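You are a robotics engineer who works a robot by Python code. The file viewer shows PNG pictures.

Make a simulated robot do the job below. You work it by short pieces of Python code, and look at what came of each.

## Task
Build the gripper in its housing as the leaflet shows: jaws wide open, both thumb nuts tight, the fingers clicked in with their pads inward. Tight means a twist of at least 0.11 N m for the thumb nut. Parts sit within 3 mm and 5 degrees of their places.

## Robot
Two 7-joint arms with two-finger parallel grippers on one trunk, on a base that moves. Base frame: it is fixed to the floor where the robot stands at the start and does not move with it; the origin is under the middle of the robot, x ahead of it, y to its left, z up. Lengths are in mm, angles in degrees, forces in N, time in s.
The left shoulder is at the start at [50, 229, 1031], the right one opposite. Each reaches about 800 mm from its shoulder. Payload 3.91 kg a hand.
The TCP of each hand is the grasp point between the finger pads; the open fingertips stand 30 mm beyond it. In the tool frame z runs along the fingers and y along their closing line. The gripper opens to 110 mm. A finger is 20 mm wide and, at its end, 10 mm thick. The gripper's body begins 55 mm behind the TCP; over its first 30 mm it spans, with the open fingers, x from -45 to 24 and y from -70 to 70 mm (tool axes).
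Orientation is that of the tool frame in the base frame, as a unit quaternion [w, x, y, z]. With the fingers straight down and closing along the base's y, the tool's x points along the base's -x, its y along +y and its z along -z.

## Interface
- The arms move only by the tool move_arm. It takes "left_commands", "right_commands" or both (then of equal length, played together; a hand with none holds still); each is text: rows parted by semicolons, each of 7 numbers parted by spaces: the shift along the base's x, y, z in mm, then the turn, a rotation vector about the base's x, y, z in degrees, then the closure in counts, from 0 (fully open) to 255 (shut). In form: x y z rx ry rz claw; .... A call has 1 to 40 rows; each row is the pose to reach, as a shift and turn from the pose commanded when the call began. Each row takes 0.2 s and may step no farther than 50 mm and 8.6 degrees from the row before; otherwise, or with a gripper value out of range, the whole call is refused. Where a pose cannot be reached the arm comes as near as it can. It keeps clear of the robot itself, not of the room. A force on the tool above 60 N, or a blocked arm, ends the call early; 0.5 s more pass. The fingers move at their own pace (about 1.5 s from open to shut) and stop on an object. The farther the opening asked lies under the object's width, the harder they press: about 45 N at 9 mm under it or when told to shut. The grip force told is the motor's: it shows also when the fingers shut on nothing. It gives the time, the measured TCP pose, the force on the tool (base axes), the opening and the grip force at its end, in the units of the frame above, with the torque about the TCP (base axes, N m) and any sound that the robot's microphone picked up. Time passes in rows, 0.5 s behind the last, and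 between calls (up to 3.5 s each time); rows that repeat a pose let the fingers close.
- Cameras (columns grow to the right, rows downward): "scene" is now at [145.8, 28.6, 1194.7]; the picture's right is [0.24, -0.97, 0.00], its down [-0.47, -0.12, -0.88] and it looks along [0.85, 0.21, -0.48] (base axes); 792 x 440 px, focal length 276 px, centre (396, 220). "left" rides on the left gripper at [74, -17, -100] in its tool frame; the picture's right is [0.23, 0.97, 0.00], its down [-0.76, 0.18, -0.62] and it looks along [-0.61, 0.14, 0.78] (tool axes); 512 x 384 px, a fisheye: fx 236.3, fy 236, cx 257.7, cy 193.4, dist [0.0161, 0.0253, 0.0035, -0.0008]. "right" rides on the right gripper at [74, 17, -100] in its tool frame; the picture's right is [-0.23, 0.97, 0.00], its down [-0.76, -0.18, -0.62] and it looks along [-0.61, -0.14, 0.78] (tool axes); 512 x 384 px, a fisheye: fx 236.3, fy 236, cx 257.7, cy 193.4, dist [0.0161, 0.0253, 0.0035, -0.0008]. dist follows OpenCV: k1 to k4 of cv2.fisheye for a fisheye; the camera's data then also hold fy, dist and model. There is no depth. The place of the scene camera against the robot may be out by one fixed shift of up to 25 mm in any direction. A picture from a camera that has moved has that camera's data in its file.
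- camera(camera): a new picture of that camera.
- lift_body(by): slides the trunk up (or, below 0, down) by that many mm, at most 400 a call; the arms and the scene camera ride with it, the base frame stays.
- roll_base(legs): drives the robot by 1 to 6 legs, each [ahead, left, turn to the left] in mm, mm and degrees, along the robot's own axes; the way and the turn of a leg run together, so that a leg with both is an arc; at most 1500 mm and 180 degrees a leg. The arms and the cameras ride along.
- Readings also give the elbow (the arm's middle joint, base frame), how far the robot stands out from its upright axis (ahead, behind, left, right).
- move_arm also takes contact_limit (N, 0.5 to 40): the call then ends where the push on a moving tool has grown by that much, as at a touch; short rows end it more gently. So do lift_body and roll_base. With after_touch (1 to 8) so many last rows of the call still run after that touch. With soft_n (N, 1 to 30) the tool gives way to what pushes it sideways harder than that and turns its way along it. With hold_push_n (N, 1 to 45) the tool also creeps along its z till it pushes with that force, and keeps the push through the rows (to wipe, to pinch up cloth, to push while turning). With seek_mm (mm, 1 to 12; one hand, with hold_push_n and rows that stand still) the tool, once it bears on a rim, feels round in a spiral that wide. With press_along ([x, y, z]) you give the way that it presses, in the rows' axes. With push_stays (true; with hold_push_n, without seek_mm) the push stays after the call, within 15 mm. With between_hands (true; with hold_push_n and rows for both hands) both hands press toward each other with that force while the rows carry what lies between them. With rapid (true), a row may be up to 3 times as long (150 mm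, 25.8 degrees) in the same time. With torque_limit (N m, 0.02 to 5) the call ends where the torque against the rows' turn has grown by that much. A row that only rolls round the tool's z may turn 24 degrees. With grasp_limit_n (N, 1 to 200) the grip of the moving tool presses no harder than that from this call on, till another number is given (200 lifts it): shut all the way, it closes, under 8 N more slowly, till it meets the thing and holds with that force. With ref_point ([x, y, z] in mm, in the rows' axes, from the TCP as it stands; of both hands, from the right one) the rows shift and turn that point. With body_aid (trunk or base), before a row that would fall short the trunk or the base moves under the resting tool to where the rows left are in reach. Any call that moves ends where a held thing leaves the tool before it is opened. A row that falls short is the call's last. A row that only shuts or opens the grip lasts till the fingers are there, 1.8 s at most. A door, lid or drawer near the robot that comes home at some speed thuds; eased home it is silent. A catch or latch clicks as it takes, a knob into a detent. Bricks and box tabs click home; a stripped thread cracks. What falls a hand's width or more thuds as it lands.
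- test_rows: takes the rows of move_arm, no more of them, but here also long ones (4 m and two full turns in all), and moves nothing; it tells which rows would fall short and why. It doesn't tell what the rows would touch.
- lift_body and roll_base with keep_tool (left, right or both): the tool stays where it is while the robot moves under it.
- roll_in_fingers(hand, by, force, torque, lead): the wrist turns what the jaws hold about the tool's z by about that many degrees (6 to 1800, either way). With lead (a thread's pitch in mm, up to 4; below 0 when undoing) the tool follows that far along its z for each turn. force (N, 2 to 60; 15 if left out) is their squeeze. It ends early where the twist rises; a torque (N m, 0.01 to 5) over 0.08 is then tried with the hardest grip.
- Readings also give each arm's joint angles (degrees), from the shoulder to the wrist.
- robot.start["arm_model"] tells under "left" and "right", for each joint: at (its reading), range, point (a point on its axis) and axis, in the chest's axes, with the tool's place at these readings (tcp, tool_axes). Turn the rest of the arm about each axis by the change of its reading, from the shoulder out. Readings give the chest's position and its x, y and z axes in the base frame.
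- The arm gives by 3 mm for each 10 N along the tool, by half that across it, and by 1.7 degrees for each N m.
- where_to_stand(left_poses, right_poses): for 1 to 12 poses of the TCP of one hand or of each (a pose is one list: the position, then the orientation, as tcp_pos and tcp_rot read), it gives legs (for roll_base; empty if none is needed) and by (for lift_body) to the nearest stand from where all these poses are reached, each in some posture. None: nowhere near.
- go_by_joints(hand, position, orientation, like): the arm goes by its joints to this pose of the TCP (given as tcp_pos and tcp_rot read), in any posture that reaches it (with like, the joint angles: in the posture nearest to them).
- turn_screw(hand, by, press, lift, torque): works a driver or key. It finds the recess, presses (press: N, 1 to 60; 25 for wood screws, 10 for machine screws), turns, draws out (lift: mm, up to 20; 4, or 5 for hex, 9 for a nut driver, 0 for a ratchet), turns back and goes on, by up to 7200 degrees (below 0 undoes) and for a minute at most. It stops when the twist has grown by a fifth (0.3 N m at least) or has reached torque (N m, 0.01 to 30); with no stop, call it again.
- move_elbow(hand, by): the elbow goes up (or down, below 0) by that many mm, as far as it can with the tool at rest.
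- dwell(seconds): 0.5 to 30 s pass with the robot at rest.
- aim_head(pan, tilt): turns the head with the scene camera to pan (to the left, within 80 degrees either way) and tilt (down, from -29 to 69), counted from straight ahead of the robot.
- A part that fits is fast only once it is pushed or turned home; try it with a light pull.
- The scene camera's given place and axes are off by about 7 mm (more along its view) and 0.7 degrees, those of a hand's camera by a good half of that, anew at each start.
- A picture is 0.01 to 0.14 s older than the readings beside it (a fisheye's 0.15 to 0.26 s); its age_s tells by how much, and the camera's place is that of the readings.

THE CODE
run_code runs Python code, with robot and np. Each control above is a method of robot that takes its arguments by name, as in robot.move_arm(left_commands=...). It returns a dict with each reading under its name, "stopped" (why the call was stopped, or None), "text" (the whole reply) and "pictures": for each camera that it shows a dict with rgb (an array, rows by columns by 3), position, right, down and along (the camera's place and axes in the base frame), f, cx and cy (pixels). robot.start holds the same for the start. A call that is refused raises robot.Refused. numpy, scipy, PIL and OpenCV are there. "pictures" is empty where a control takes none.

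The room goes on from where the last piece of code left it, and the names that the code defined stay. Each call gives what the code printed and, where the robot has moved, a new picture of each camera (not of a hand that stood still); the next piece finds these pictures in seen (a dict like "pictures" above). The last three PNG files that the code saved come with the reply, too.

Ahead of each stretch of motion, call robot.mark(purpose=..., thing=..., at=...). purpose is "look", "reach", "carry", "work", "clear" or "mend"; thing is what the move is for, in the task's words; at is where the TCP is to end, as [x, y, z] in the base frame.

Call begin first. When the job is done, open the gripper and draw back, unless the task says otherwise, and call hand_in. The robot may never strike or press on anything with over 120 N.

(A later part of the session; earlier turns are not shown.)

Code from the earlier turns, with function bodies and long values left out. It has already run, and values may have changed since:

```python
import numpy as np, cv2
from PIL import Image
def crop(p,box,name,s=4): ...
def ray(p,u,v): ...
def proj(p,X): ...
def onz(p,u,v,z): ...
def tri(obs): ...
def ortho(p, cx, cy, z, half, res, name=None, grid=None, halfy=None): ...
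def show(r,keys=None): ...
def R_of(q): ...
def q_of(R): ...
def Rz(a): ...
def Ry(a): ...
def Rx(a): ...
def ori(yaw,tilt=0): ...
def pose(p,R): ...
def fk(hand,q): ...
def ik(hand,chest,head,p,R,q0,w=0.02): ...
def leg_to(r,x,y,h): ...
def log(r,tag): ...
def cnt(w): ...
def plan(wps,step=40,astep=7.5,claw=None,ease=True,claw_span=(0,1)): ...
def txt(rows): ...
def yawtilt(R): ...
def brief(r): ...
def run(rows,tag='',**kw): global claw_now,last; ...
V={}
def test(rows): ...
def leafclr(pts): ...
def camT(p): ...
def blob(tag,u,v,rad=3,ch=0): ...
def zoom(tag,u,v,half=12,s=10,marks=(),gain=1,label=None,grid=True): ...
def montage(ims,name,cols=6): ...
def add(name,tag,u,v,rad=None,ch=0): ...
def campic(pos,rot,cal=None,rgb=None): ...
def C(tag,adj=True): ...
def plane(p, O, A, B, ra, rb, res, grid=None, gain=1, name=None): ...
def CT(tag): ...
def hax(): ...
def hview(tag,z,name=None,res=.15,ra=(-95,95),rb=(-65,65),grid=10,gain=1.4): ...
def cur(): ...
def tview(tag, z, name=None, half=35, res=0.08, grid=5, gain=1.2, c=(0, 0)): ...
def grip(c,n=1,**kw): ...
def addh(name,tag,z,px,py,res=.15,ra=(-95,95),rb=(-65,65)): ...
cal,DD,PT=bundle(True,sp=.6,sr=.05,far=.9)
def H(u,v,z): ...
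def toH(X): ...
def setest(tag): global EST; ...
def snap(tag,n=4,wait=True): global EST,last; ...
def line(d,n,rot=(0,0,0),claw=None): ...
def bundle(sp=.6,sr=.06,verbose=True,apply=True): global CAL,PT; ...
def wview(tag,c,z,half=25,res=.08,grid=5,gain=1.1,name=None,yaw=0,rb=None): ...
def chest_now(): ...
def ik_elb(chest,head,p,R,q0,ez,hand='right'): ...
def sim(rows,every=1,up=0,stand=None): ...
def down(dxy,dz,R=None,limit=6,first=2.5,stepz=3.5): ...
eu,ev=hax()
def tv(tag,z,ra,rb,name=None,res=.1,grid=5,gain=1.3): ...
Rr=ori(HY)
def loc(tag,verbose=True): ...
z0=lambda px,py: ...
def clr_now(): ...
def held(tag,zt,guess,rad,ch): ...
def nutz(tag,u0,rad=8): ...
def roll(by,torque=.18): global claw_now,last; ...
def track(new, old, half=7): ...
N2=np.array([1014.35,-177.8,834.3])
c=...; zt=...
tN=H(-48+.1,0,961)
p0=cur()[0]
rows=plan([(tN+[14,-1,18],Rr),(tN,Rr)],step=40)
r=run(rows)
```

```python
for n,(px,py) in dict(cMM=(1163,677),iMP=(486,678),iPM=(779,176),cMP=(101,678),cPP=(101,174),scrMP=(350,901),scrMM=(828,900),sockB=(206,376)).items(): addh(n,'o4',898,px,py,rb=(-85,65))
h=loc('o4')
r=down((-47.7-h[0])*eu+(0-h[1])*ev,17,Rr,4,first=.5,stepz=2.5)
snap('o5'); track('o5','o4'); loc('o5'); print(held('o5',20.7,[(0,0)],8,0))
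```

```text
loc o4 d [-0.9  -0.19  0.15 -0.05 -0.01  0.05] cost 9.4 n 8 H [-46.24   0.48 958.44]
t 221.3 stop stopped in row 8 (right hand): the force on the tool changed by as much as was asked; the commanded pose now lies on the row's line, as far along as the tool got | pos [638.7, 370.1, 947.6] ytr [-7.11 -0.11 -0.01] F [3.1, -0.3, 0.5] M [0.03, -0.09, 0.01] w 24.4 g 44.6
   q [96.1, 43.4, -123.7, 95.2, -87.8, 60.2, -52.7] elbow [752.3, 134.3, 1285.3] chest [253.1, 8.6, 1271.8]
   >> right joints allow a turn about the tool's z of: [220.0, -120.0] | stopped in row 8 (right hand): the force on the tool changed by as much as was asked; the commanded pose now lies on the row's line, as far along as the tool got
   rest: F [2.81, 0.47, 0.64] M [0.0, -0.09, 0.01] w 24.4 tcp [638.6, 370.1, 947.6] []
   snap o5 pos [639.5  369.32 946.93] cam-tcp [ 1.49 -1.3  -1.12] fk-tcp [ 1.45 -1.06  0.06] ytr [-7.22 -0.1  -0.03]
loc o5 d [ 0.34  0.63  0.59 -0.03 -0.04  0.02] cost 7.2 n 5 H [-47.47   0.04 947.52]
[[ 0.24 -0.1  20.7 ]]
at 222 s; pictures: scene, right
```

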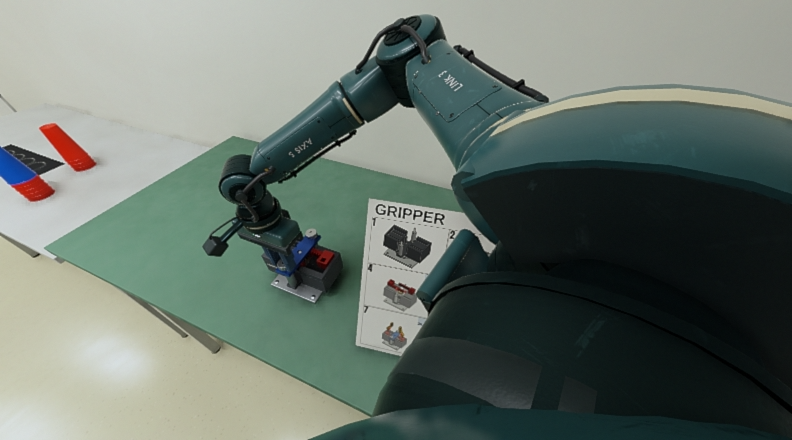

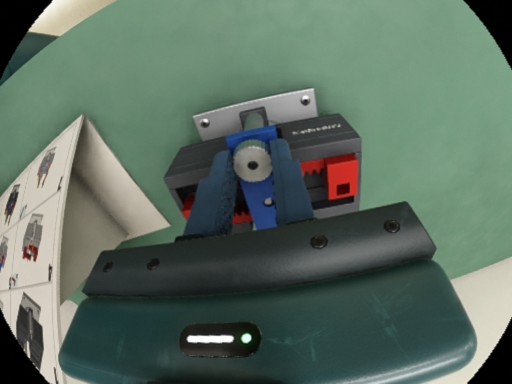

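```python
robot.mark(purpose='work',thing='second thumb nut',at=[639.5,370,943])
r=run(np.array([[.5,0,-.8,0,0,0,255]]))
r=roll(720)
snap('o6')
def nutview(t,u0): return hview(t,921,None,res=.07,ra=(-22,22),rb=(u0-22,u0+22),grid=5,gain=1)
montage([nutview('o5',-48),nutview('o6',-48)],'a.png',2); hview('o6',898,'b.png',rb=(-75,75));
```

```text
t 222.0 stop None | pos [638.6, 370.1, 947.6] ytr [-7.11 -0.11 -0.01] F [2.2, 0.8, 0.8] M [0.02, -0.1, 0.01] w 24.4 g 44.9
   q [96.1, 43.4, -123.7, 95.2, -87.8, 60.2, -52.7] elbow [752.3, 134.3, 1285.3] chest [253.1, 8.6, 1271.8]
   >> right joints allow a turn about the tool's z of: [230.0, -120.0]
t 248.1 stop None | pos [639.4, 370.8, 945.6] ytr [172.66   0.26  -0.44] F [-0.2, -0.3, -0.1] M [0.05, 0.0, 0.01] w 38.6 g 0.0
   q [63.4, 48.1, -78.1, 95.4, -108.3, 82.9, 124.1] elbow [755.3, 94.1, 1176.3] chest [252.8, 8.6, 1271.9]
   >> right_mean force: [0.05, 0.26, 0.65] | fingers rolled: 720.0 | strokes: 5
   clr 75.59137371908344
   rest: F [0.48, 0.01, 0.24] M [0.02, 0.04, 0.03] w 38.6 tcp [639.3, 370.9, 945.6] []
   snap o6 pos [639.94 369.13 945.64] cam-tcp [ 1.07 -2.95  0.06] fk-tcp [ 0.55 -1.49  0.66] ytr [172.71   0.23  -0.53]
at 249 s; pictures: scene, right, a.png, b.png
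```

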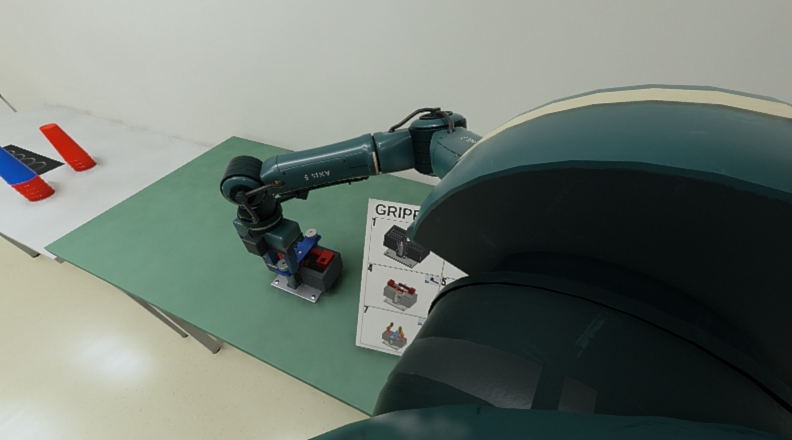

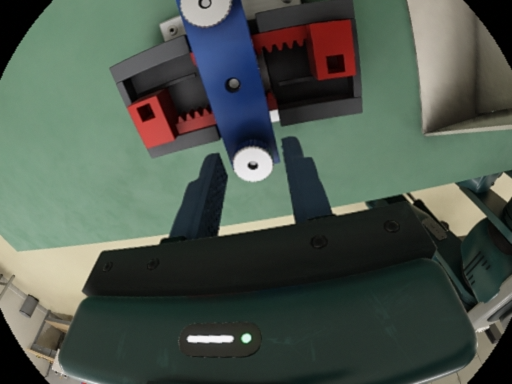

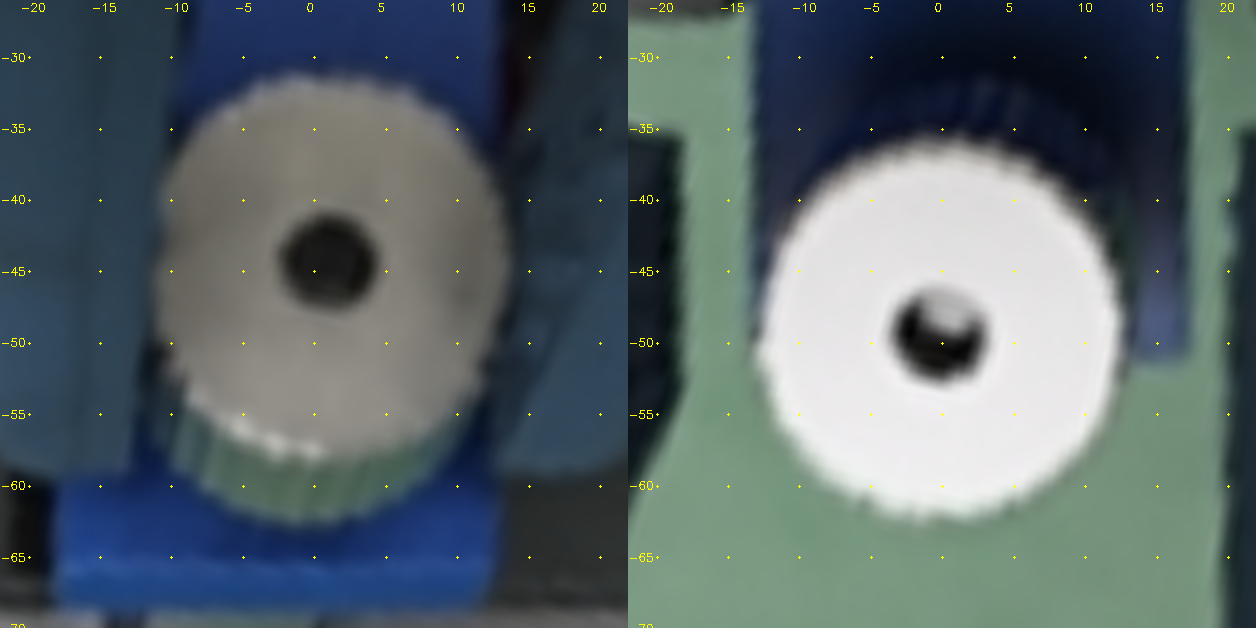

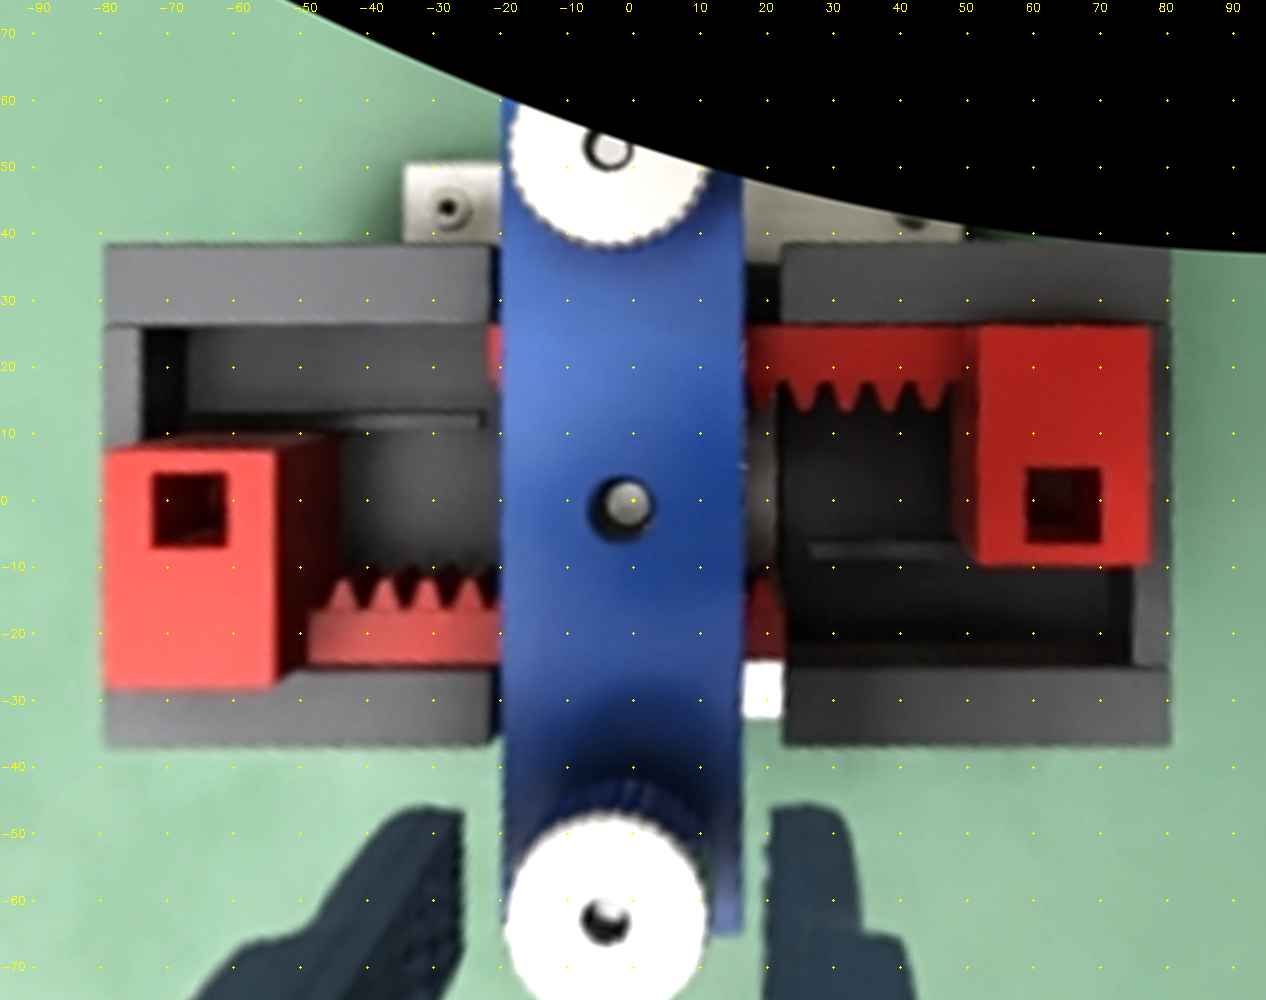

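```python
r=robot.move_elbow(hand='right',by=135); last=r; brief(r); print(clr_now())
r=roll(860)
snap('o7')
montage([nutview('o6',-48),nutview('o7',-48)],'a.png',2); hview('o7',898,'b.png',rb=(-75,75));
```

```text
t 250.5 stop None | pos [639.5, 370.7, 945.7] ytr [172.78   0.27  -0.67] F [0.0, -0.2, 0.2] M [0.0, 0.01, -0.02] w 38.6 g 0.1
   q [100.9, 40.8, -131.4, 95.5, -83.8, 54.8, 127.2] elbow [746.7, 146.4, 1302.4] chest [253.1, 8.5, 1271.6]
145.69307667016176
t 288.6 stop the twist at the wrist rose to the torque asked for | pos [639.0, 369.5, 943.9] ytr [-168.75    0.61   -0.87] F [0.3, 0.9, 0.3] M [0.01, -0.03, 0.01] w 38.5 g 0.0
   q [65.0, 48.5, -80.5, 95.3, -106.9, 81.1, 105.6] elbow [757.5, 94.7, 1181.7] chest [252.8, 8.6, 1271.6]
   >> right_mean force: [-0.05, 0.46, 0.13] | fingers rolled: 727.0 | strokes: 6 | stopped: the twist at the wrist rose to the torque asked for
   clr 78.07446783564957
   rest: F [-0.24, 0.12, 0.38] M [0.02, -0.02, 0.0] w 38.5 tcp [639.0, 369.5, 943.9] []
   snap o7 pos [638.74 369.   944.09] cam-tcp [-0.44 -0.83  0.32] fk-tcp [0.57 0.07 0.98] ytr [-168.78    0.67   -0.82]
at 289 s; pictures: scene, right, a.png, b.png
```

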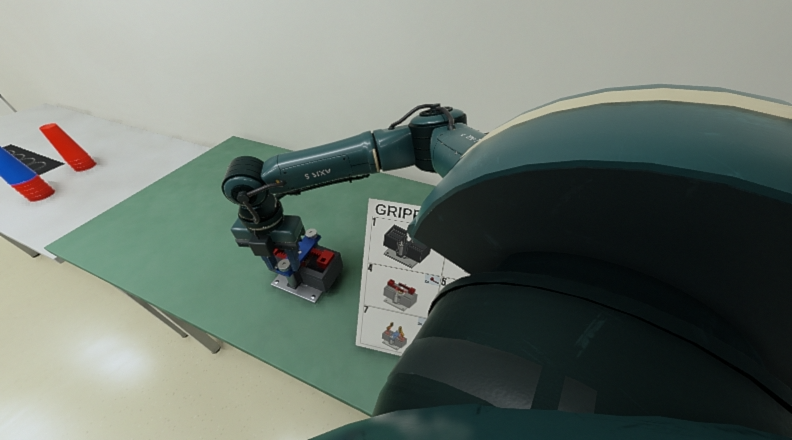

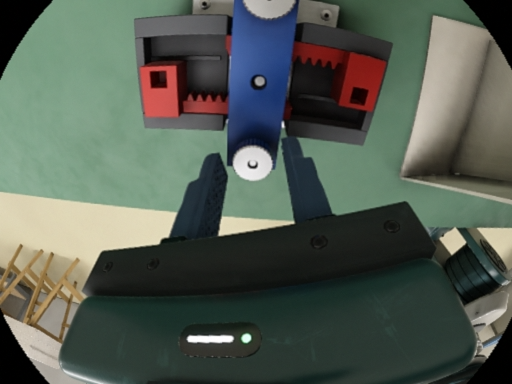

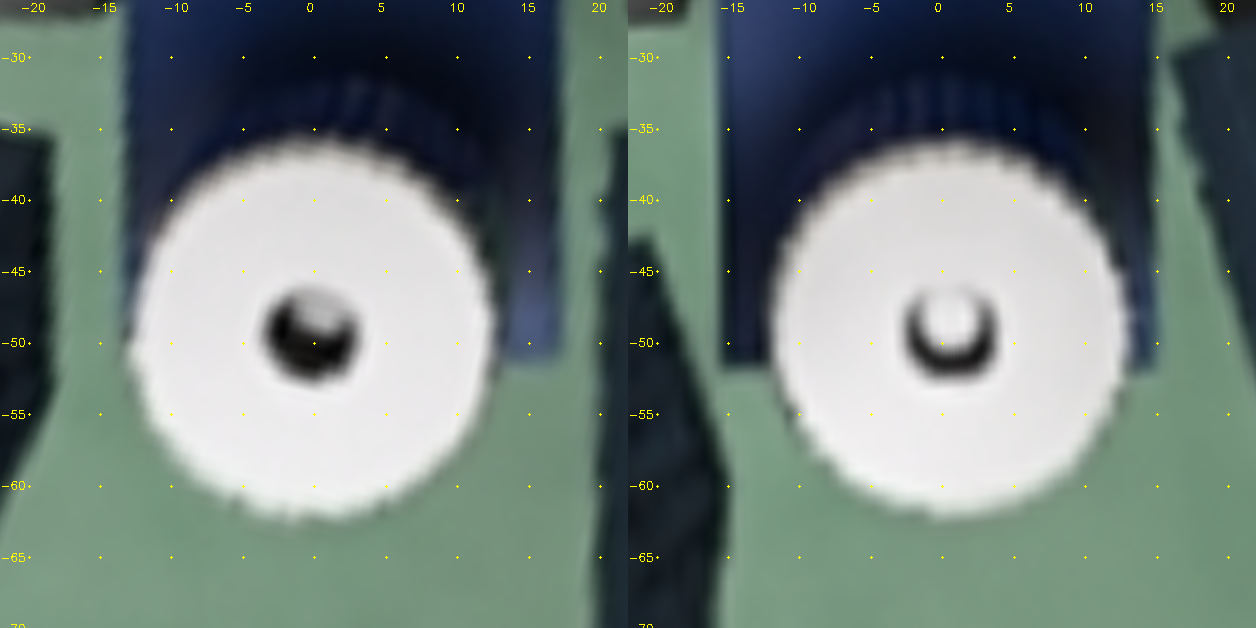

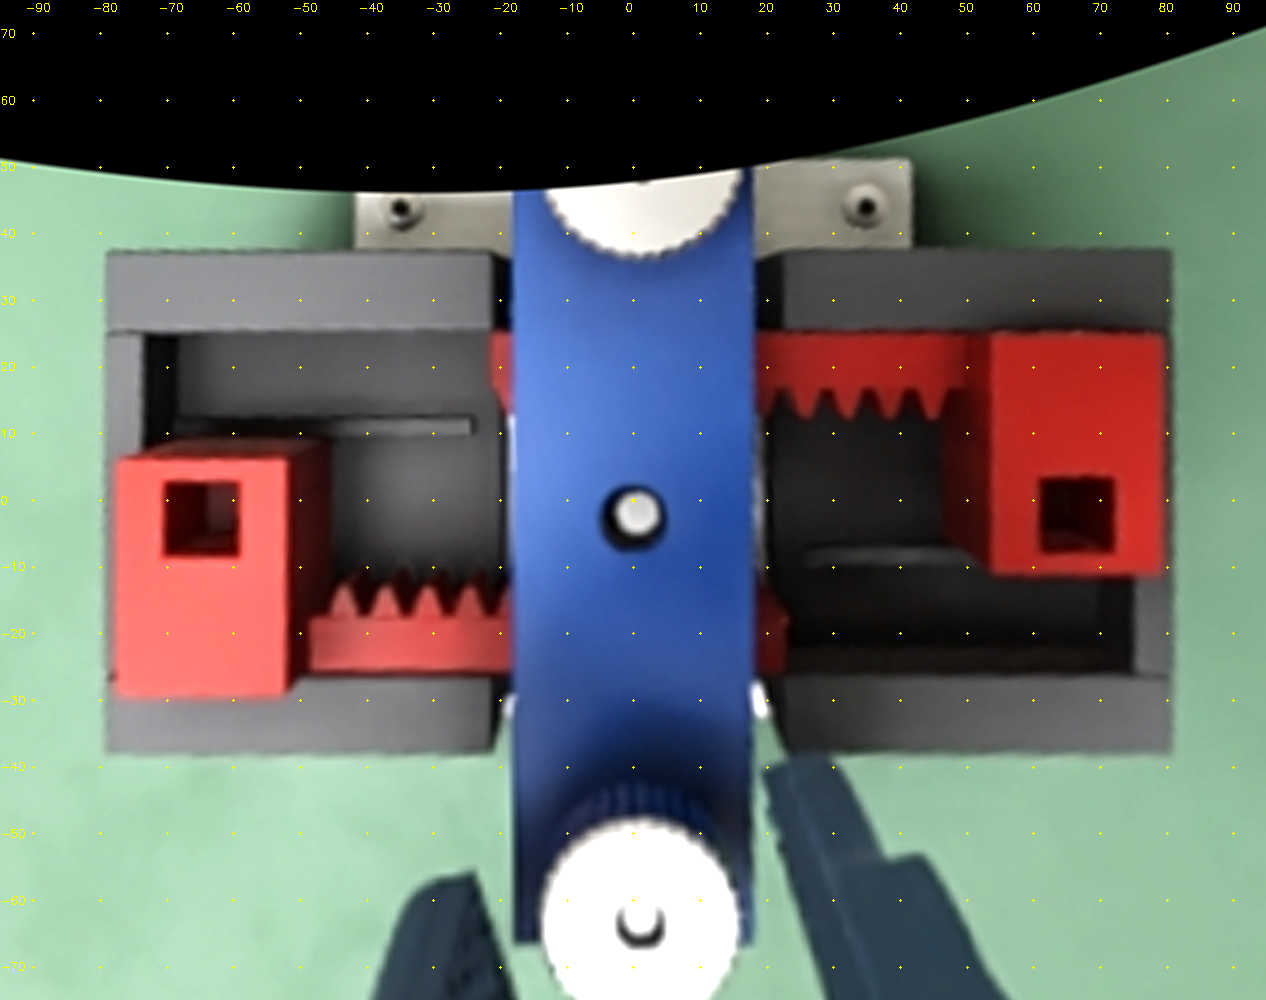

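```python
Image.fromarray(zoom('c0',130,50,55,10,gain=1.3)).save('a.png')
Image.fromarray(zoom('o0',65,125,72,8,gain=1.5)).save('b.png')
Image.fromarray(zoom('b0',80,118,58,10,gain=1.2)).save('c.png')
```

```text
at 289 s; pictures: a.png, b.png, c.png
```

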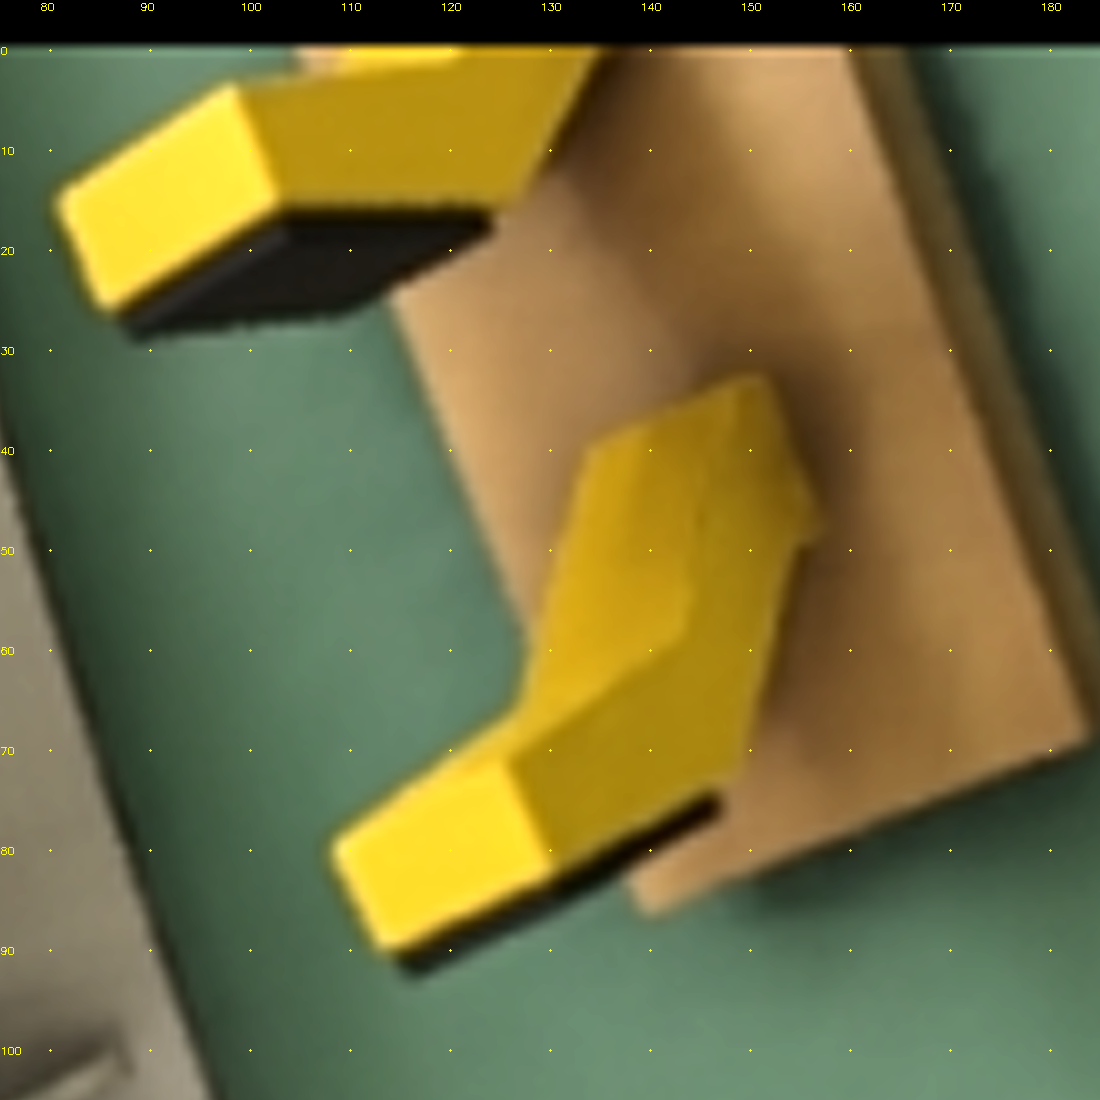

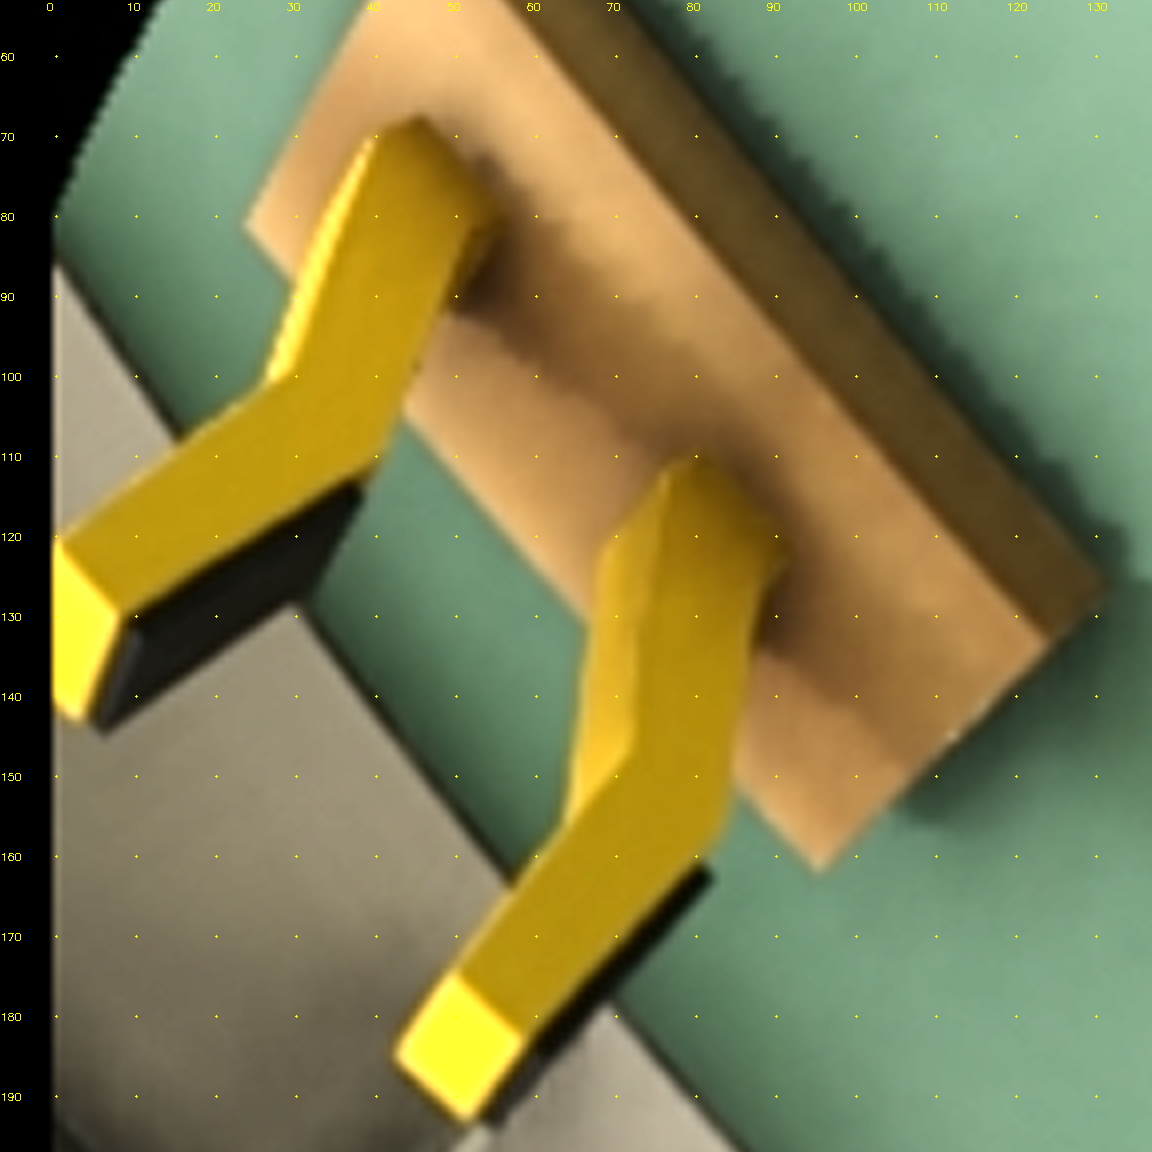

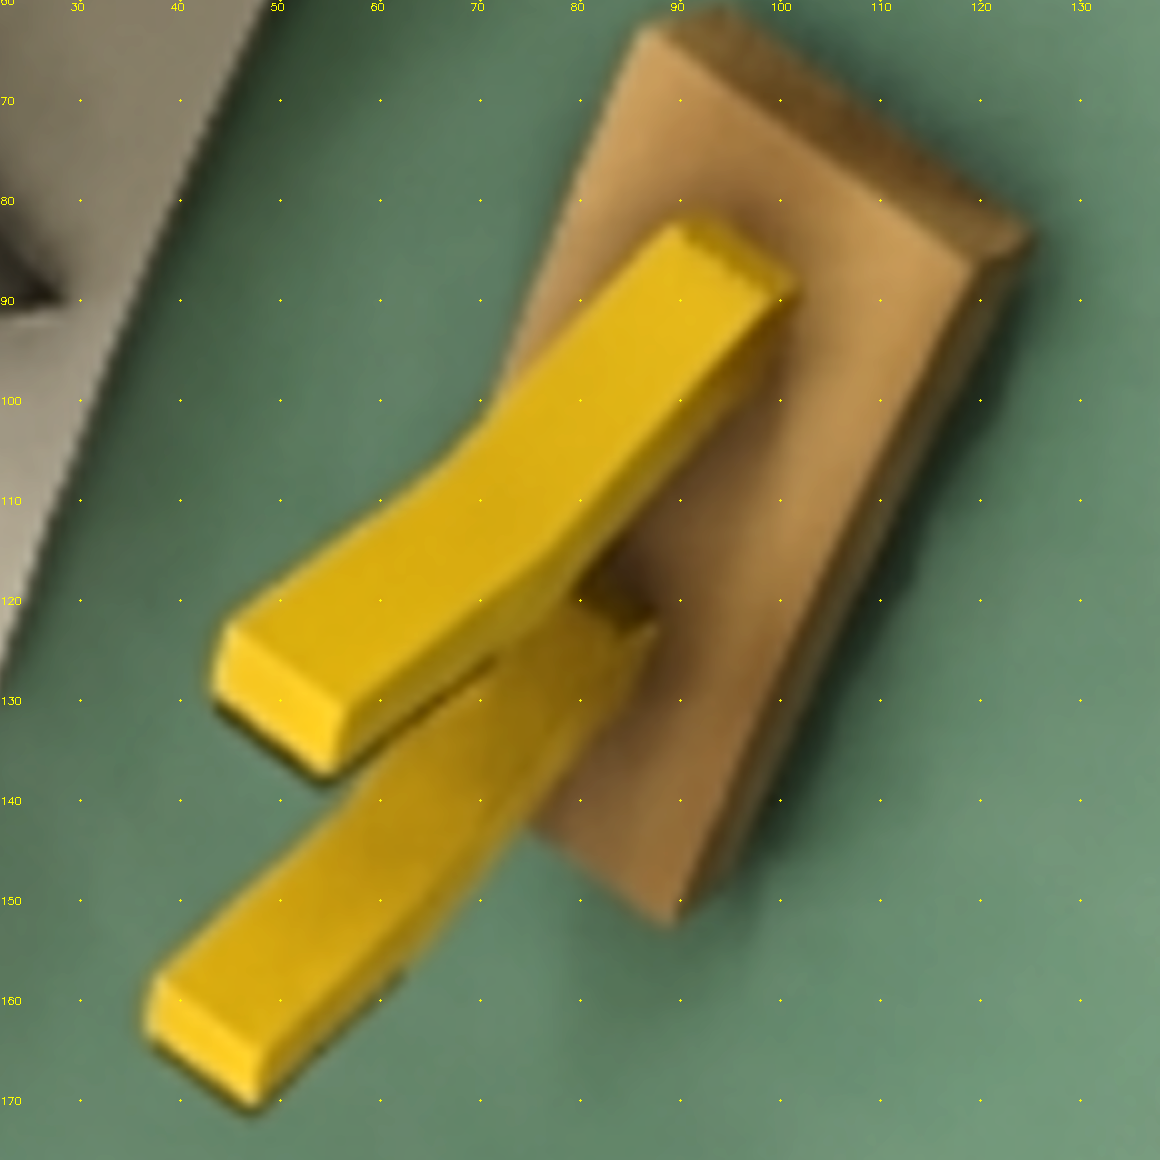

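```python
FP=dict(f1WB=dict(c0=(80.3,14.8),b0=(44.8,122.2)),f1EB=dict(c0=(98.7,2.8),o0=(0.3,120.3),b0=(56.7,130.8)),f1EF=dict(c0=(103.2,15.2),o0=(8.5,129.6),b0=(54.8,137.7)),f1WF=dict(c0=(85.3,26.7),o0=(3,144),b0=(42.9,129.2)),
 f2WB=dict(c0=(107.9,79.7),o0=(42,185),b0=(37.8,157.6)),f2EB=dict(c0=(125.3,70.3),o0=(49.8,174.2),b0=(49,164.8)),f2EF=dict(c0=(130.3,82.2),o0=(58.6,182.7),b0=(47.6,170.6)),f2WF=dict(c0=(113.2,90.8),o0=(51.4,193.8),b0=(36.3,163.4)),
 hoE=dict(c0=(179.5,70.5),o0=(124,133.5),b0=(89,152.5)),hoW=dict(c0=(139.7,87),o0=(95.3,162.3)))
for n,d in FP.items():
    for t,uv in d.items(): add(n,t,*uv)
bundle(verbose=False)
for n in FP: print(n,PT[n])
for n,d in dict(f2EB0=dict(c0=(151.5,32.5),o0=(81,109.3),b0=(88,121.5)),f2EF0=dict(c0=(157,47.5),o0=(91.5,122)),f1EB0=dict(o0=(45.5,67.5),b0=(102.3,88))).items(): print(n,tri([(C(t),*uv) for t,uv in d.items()]))
F1=np.mean([PT['f1'+k] for k in ['WB','EB','EF','WF']],0); F2=np.mean([PT['f2'+k] for k in ['WB','EB','EF','WF']],0); print(F1,F2)
FY=np.degrees(np.arctan2(*(F2-F1)[[1,0]])); print(FY,[np.degrees(np.arctan2(*(PT[a]-PT[b])[[1,0]])) for a,b in [('f1EB','f1WB'),('f1EF','f1WF'),('f2EB','f2WB'),('f2EF','f2WF'),('hoE','hoW')]])
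fd=Rz(FY).apply([1,0,0]); fs=Rz(FY).apply([0,1,0])
montage([plane(C(t),F2+8*fs,fd,[0,0,1],(-100,25),(-105,10),.17,10,1.4) for t in ['o0','c0']],'a.png',2)
```

```text
cost 233.7 cal [-0.65  3.59 -1.86 -0.23  0.26  0.5 ] sd [0.24 0.15 1.03 0.04 0.05 0.04] fp [-0.34  0.99  0.19]
f1WB [844.75 -55.88 916.65]
f1EB [862.19 -52.45 916.  ]
f1EF [864.1  -62.18 916.14]
f1WF [846.63 -65.92 916.59]
f2WB [ 855.4  -110.76  917.02]
f2EB [ 872.28 -107.39  915.87]
f2EF [ 874.46 -116.98  916.35]
f2WF [ 857.42 -120.77  917.15]
hoE [ 893.43 -124.14  837.45]
hoW [ 841.58 -133.83  840.67]
f2EB0 (array([867.16, -79.47, 839.72]), [0.3797309055654938, 0.3619090747098697, 0.11841155479572724])
f2EF0 (array([871.42, -96.02, 841.91]), [0.16604605849243095, 0.16604605849244014])
f1EB0 (array([855.96, -24.37, 839.59]), [0.06175059158098141, 0.061750591580956936])
[854.42 -59.11 916.34] [ 864.89 -113.98  916.6 ]
-79.19400584112228 [np.float64(11.132050063039145), np.float64(12.077157118742736), np.float64(11.300523226641968), np.float64(12.550506794840597), np.float64(10.59197278076291)]
at 289 s; pictures: a.png
```

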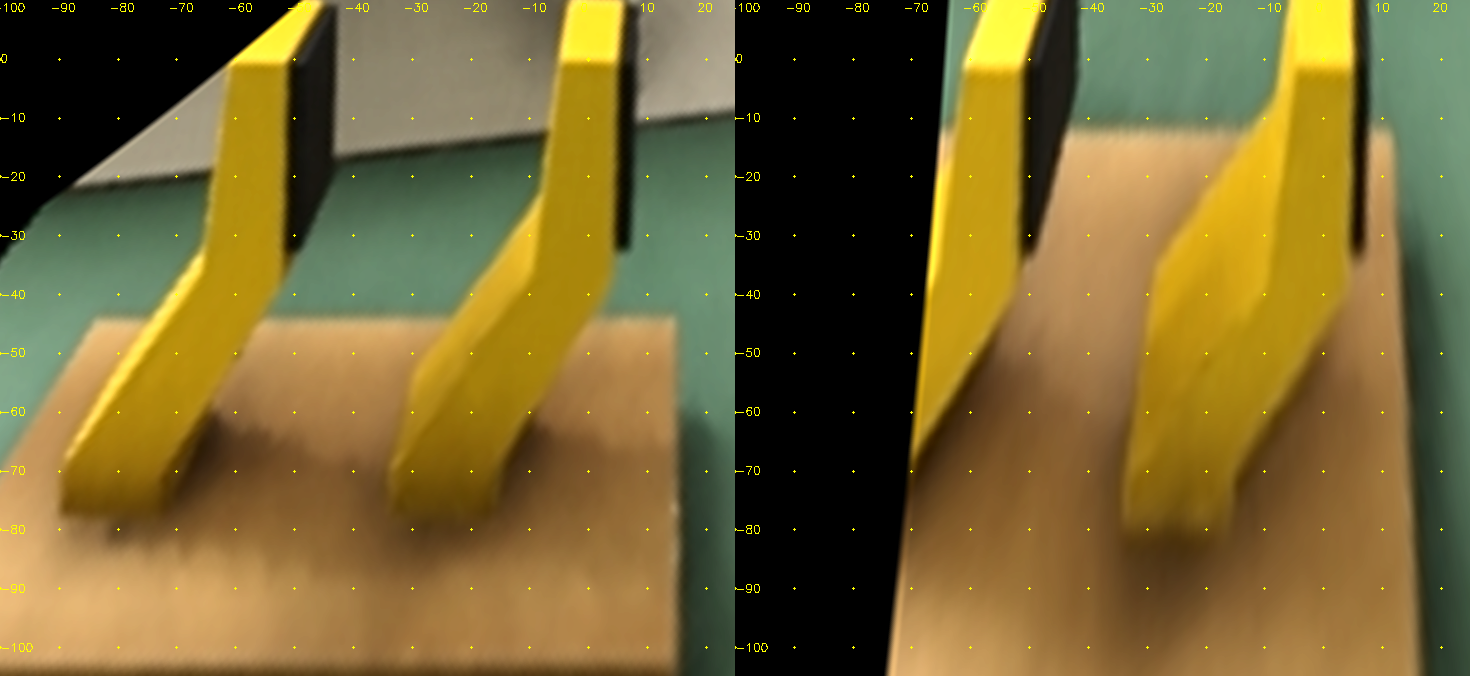

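```python
FY=-78.9; fd=Rz(FY).apply([1,0,0]); fs=Rz(FY).apply([0,1,0])
gF=F1-21*fd; gF[2]=879; print(gF)
p0=cur()[0]
rows=plan([(p0+[2,0,48],ori(-172)),([790,325,1012],ori(-200)),([875,140,1010],ori(-232)),(gF+[4,22,108],ori(FY-176)),(gF+[0,0,78],ori(FY-180))],step=46,astep=8.4,claw=cnt(36))
test(rows); q=sim(rows,2)
ch,h=chest_now()
for z in (930,900,879):
    q,e,pts=ik('right',ch,h,[gF[0],gF[1],z],ori(FY-180),q); print(q.round(),pts[3].round(),leafclr(pts[[1,3,5]]))
```

```text
[850.38 -38.5  879.  ]
every row is in reach
0 [639. 369. 968.] [  67.   49.  -80.   97. -105.   84.  108.] err 0.0 elb [ 762.   94. 1190.] clr 93
2 [ 684.  360. 1005.] [  70.   54.  -77.   96. -102.   88.  114.] err 0.0 elb [ 774.   74. 1208.] clr 120
4 [ 767.  336. 1011.] [ 70.  62. -75.  90. -99.  87. 112.] err 0.0 elb [ 786.   37. 1220.] clr 142
6 [ 827.  282. 1012.] [ 68.  71. -74.  89. -97.  85. 117.] err 0.0 elb [ 793.  -15. 1232.] clr 156
8 [ 864.  204. 1011.] [ 65.  85. -75.  94. -93.  80. 122.] err 0.0 elb [ 789.  -82. 1256.] clr 174
10 [ 874.  119. 1009.] [ 62.  99. -79. 101. -89.  73. 127.] err 0.0 elb [ 768. -148. 1288.] clr 192
12 [ 863.   34. 1000.] [ 61. 113. -87. 108. -87.  64. 132.] err 0.0 elb [ 732. -203. 1322.] clr 180
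14 [852. -31. 970.] [ 60. 120. -97. 110. -87.  54. 136.] err 0.0 elb [ 708. -228. 1337.] clr 154
15 [850. -39. 957.] [  60.  119. -100.  109.  -87.   51.  137.] err 0.0 elb [ 710. -226. 1335.] clr 145
[  60.  116. -104.  107.  -88.   47.  138.] [ 722. -216. 1326.] 133.16491066398004
[  59.  111. -109.  104.  -89.   41.  139.] [ 735. -201. 1315.] 122.2910444114356
[  59.  108. -112.  101.  -89.   38.  140.] [ 744. -190. 1306.] 116.51359053252995
at 289 s; pictures: scene
```

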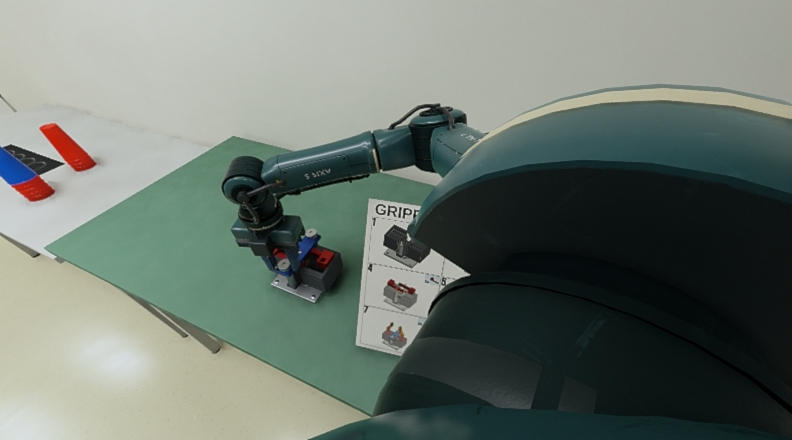

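```python
robot.mark(purpose='reach',thing='first finger',at=[float(x) for x in gF])
r=run(rows); snap('f0'); print(clr_now())
zt=V['f0']['pos'][2]-916.4
montage([tv('f0',zt,(-35,35),(-95,30),None,res=.13,gain=1.2),tv('f0',zt+76.5,(-35,35),(-95,30),None,res=.13,gain=1.2)],'a.png',2)
```

```text
t 292.9 stop None | pos [849.2, -37.8, 956.9] ytr [101.12   0.13  -0.34] F [-0.3, -1.2, -0.2] M [0.02, 0.02, -0.01] w 35.7 g 0.0
   q [56.5, 119.1, -98.3, 109.6, -86.3, 49.0, 137.2] elbow [712.7, -223.8, 1340.5] chest [252.0, 8.7, 1270.5]
   >> right joints allow a turn about the tool's z of: [30.0, -310.0]
   rest: F [0.01, 0.55, -0.26] M [0.03, -0.03, 0.02] w 35.7 tcp [849.3, -37.6, 957.1] []
   snap f0 pos [849.71 -37.46 956.95] cam-tcp [ 0.68  0.23 -0.25] fk-tcp [ 0.15 -0.87  0.18] ytr [101.05   0.18  -0.37]
144.77672766555483
at 293 s; pictures: scene, right, a.png
```

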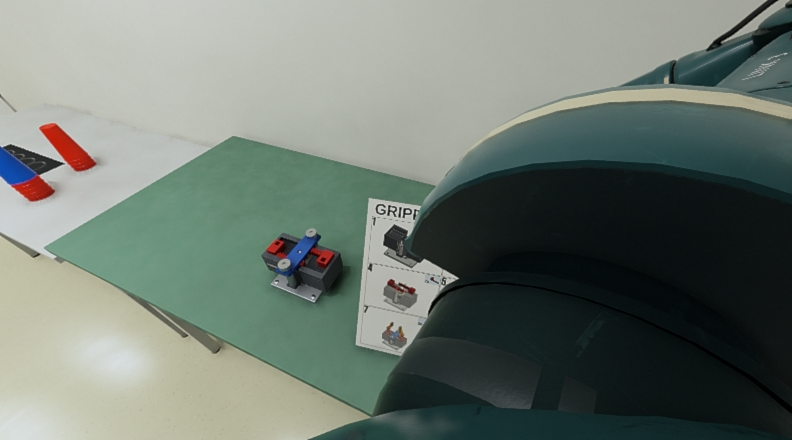

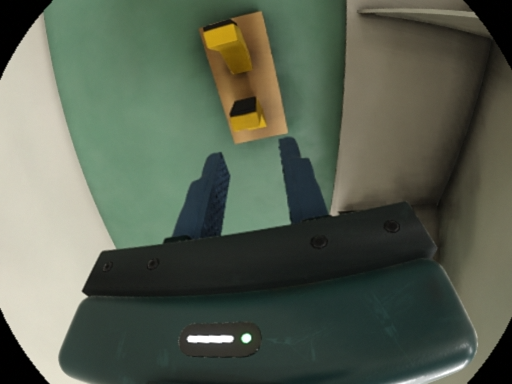

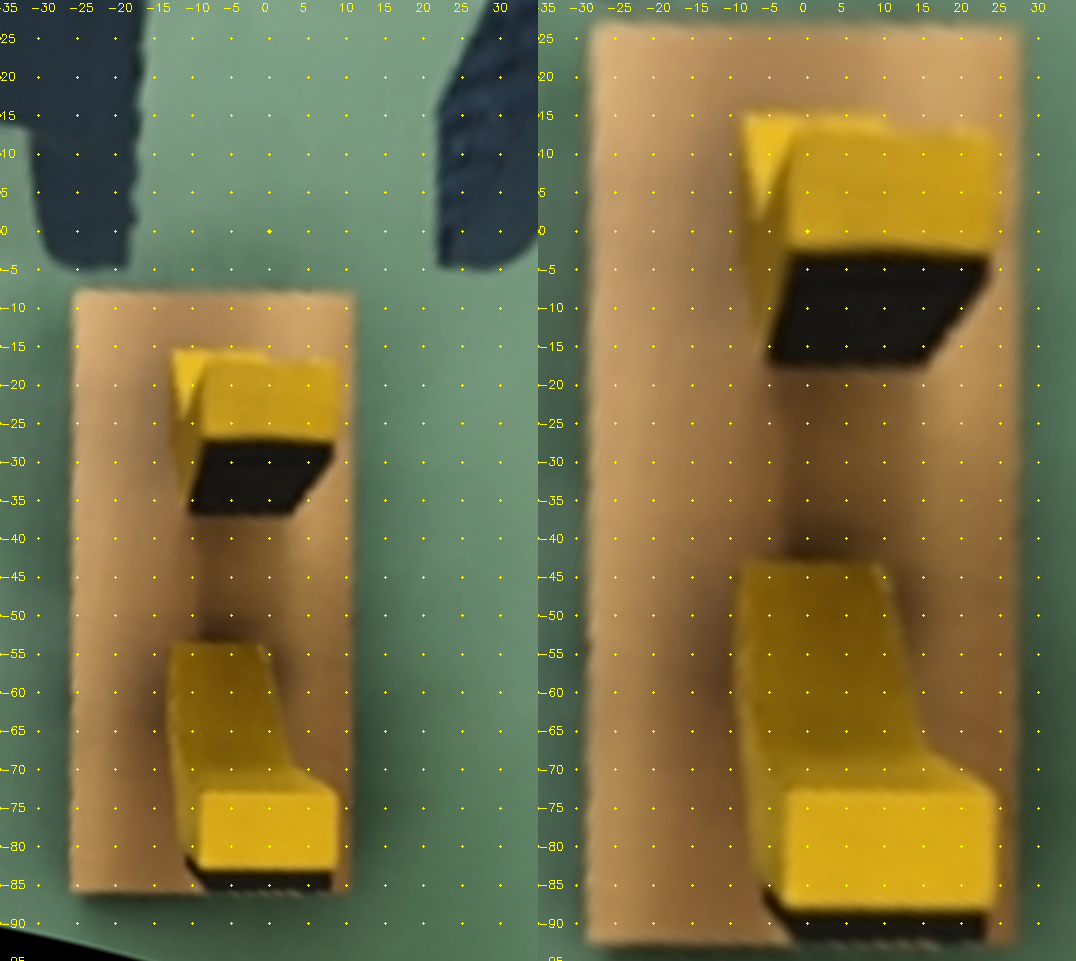

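```python
r=run(plan([(gF+[-.3,0,0],ori(FY-180))],step=22)); snap('f1')
zt=V['f1']['pos'][2]-916.4; print(zt)
r=grip(255); snap('f2')
zt=V['f2']['pos'][2]-916.4; print(zt)
montage([tv('f1',zt,(-25,25),(-55,15),None,res=.1,gain=1.2),tv('f2',zt,(-25,25),(-55,15),None,res=.1,gain=1.2),tv('f2',zt+76.5,(-25,25),(-35,35),None,res=.1,gain=1.8)],'a.png',3)
```

```text
t 294.7 stop None | pos [850.7, -38.6, 877.1] ytr [101.04  -0.47   0.21] F [-0.1, 0.3, 0.2] M [-0.05, -0.01, -0.01] w 35.7 g 0.1
   q [57.0, 107.6, -110.7, 101.1, -89.1, 37.4, 140.3] elbow [743.8, -184.5, 1306.5] chest [253.2, 9.7, 1271.6]
   >> right joints allow a turn about the tool's z of: [30.0, -310.0]
   rest: F [0.51, -0.03, 0.13] M [0.0, 0.01, 0.0] w 35.7 tcp [851.0, -39.4, 878.6] []
   snap f1 pos [851.04 -39.03 879.08] cam-tcp [0.07 0.61 0.8 ] fk-tcp [-0.04  1.16 -0.47] ytr [101.05  -0.36   0.14]
-37.322113872887826
t 296.0 stop None | pos [851.0, -39.4, 878.6] ytr [101.03  -0.4    0.12] F [0.6, -0.4, -0.6] M [0.04, 0.01, 0.0] w 17.0 g 45.1
   q [57.0, 107.7, -110.6, 101.1, -89.1, 37.4, 140.2] elbow [743.9, -187.0, 1307.2] chest [253.1, 9.6, 1271.6]
   >> right_mean force: [0.03, 0.07, 0.31] | right joints allow a turn about the tool's z of: [30.0, -310.0]
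   rest: F [-0.42, 0.13, -0.19] M [-0.01, 0.02, -0.04] w 17.0 tcp [851.0, -39.4, 878.6] []
   snap f2 pos [851.04 -39.02 879.09] cam-tcp [0.07 0.63 0.81] fk-tcp [-0.04  1.16 -0.47] ytr [101.05  -0.35   0.14]
-37.31227207867619
at 297 s; pictures: scene, right, a.png
```

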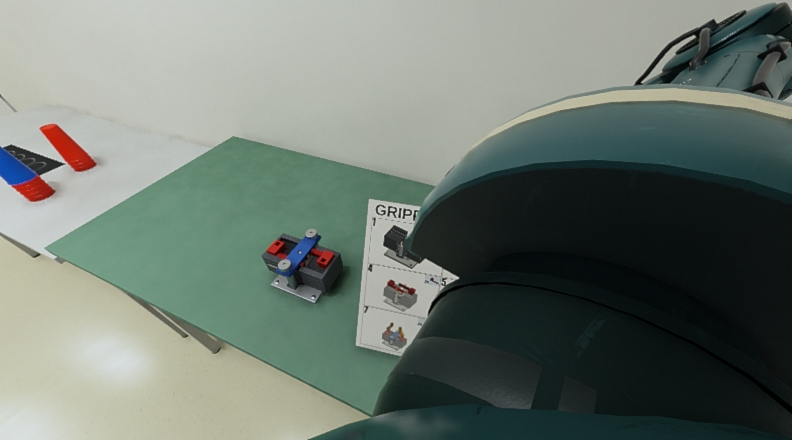

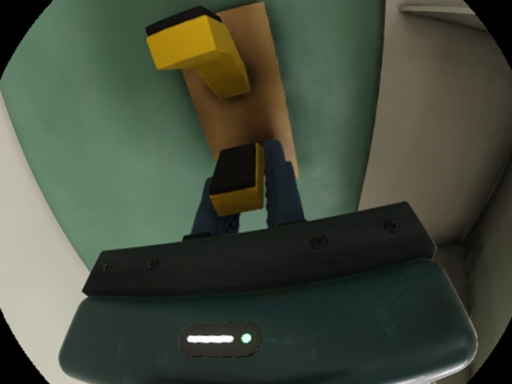

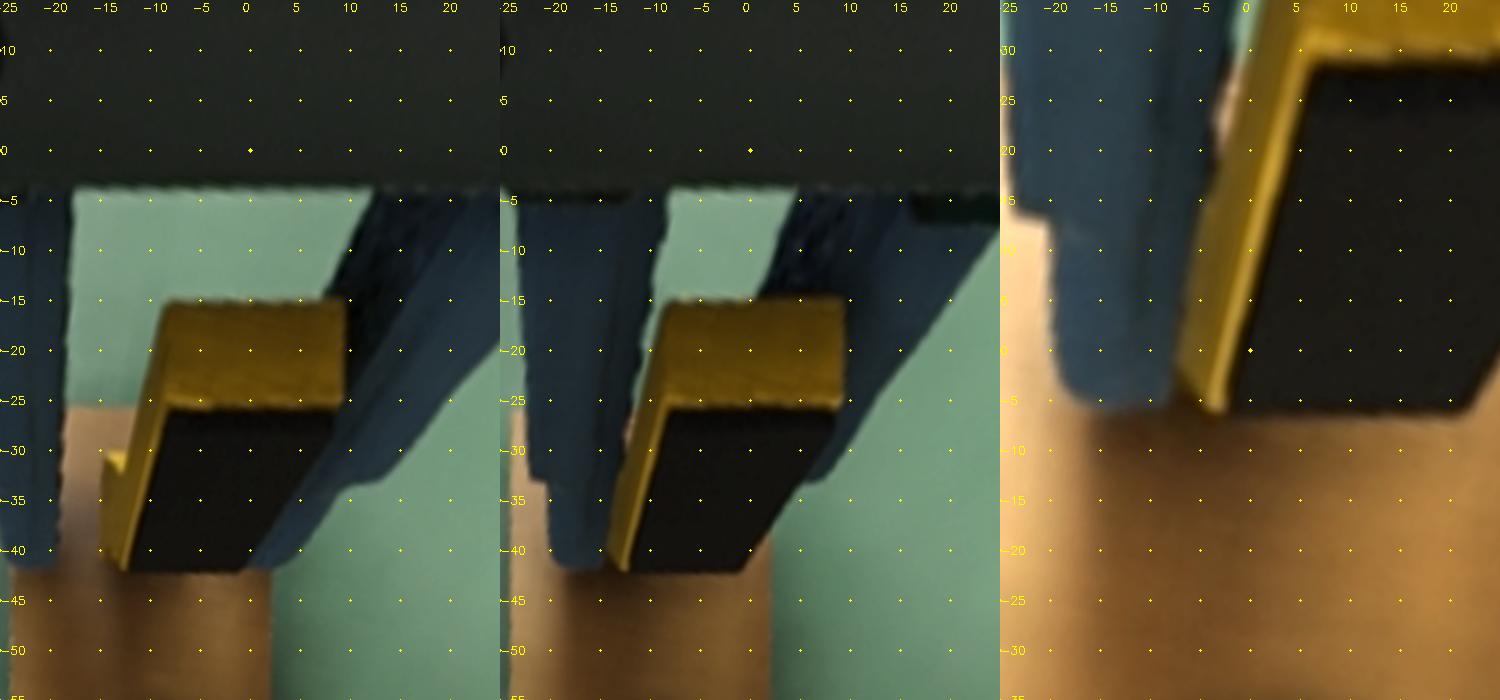

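```python
tF=PT['sockA'].copy()
robot.mark(purpose='carry',thing='first finger',at=[float(tF[0]),float(tF[1])+4,946])
r=run(line([0,0,22],5),contact_limit=15)
if r['stopped'] is None: r=run(plan([(cur()[0]+[0,0,45],ori(FY-180))],step=30))
snap('f3')
montage([tv('f3',53,(-25,25),(-35,35),None,res=.1,gain=1.8),wview('f3',F1,840,25,.1,5,1.5,None,FY,(-50,20))],'a.png',3)
```

```text
t 297.9 stop None | pos [850.4, -40.0, 898.9] ytr [101.03  -0.4    0.12] F [0.3, 0.0, -0.2] M [0.0, 0.06, 0.0] w 17.0 g 44.9
   q [56.9, 110.9, -107.3, 103.5, -88.6, 40.9, 139.2] elbow [736.2, -197.1, 1318.4] chest [253.1, 9.6, 1271.6]
   >> right joints allow a turn about the tool's z of: [30.0, -310.0]
t 298.9 stop None | pos [851.0, -40.1, 946.0] ytr [101.12   0.18   0.15] F [-0.2, 0.1, 0.0] M [-0.03, -0.01, -0.01] w 17.0 g 45.1
   q [58.3, 117.6, -101.2, 107.8, -86.5, 48.2, 136.4] elbow [714.4, -218.5, 1337.3] chest [253.3, 9.6, 1271.3]
   >> right joints allow a turn about the tool's z of: [30.0, -300.0]
   rest: F [0.17, 0.2, -0.12] M [0.0, 0.02, 0.02] w 17.0 tcp [851.1, -40.1, 945.9] []
   snap f3 pos [851.53 -40.87 945.55] cam-tcp [ 0.71 -1.28 -0.58] fk-tcp [ 1.03  0.02 -1.25] ytr [101.09   0.07   0.24]
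at 299 s; pictures: scene, right, a.png
```

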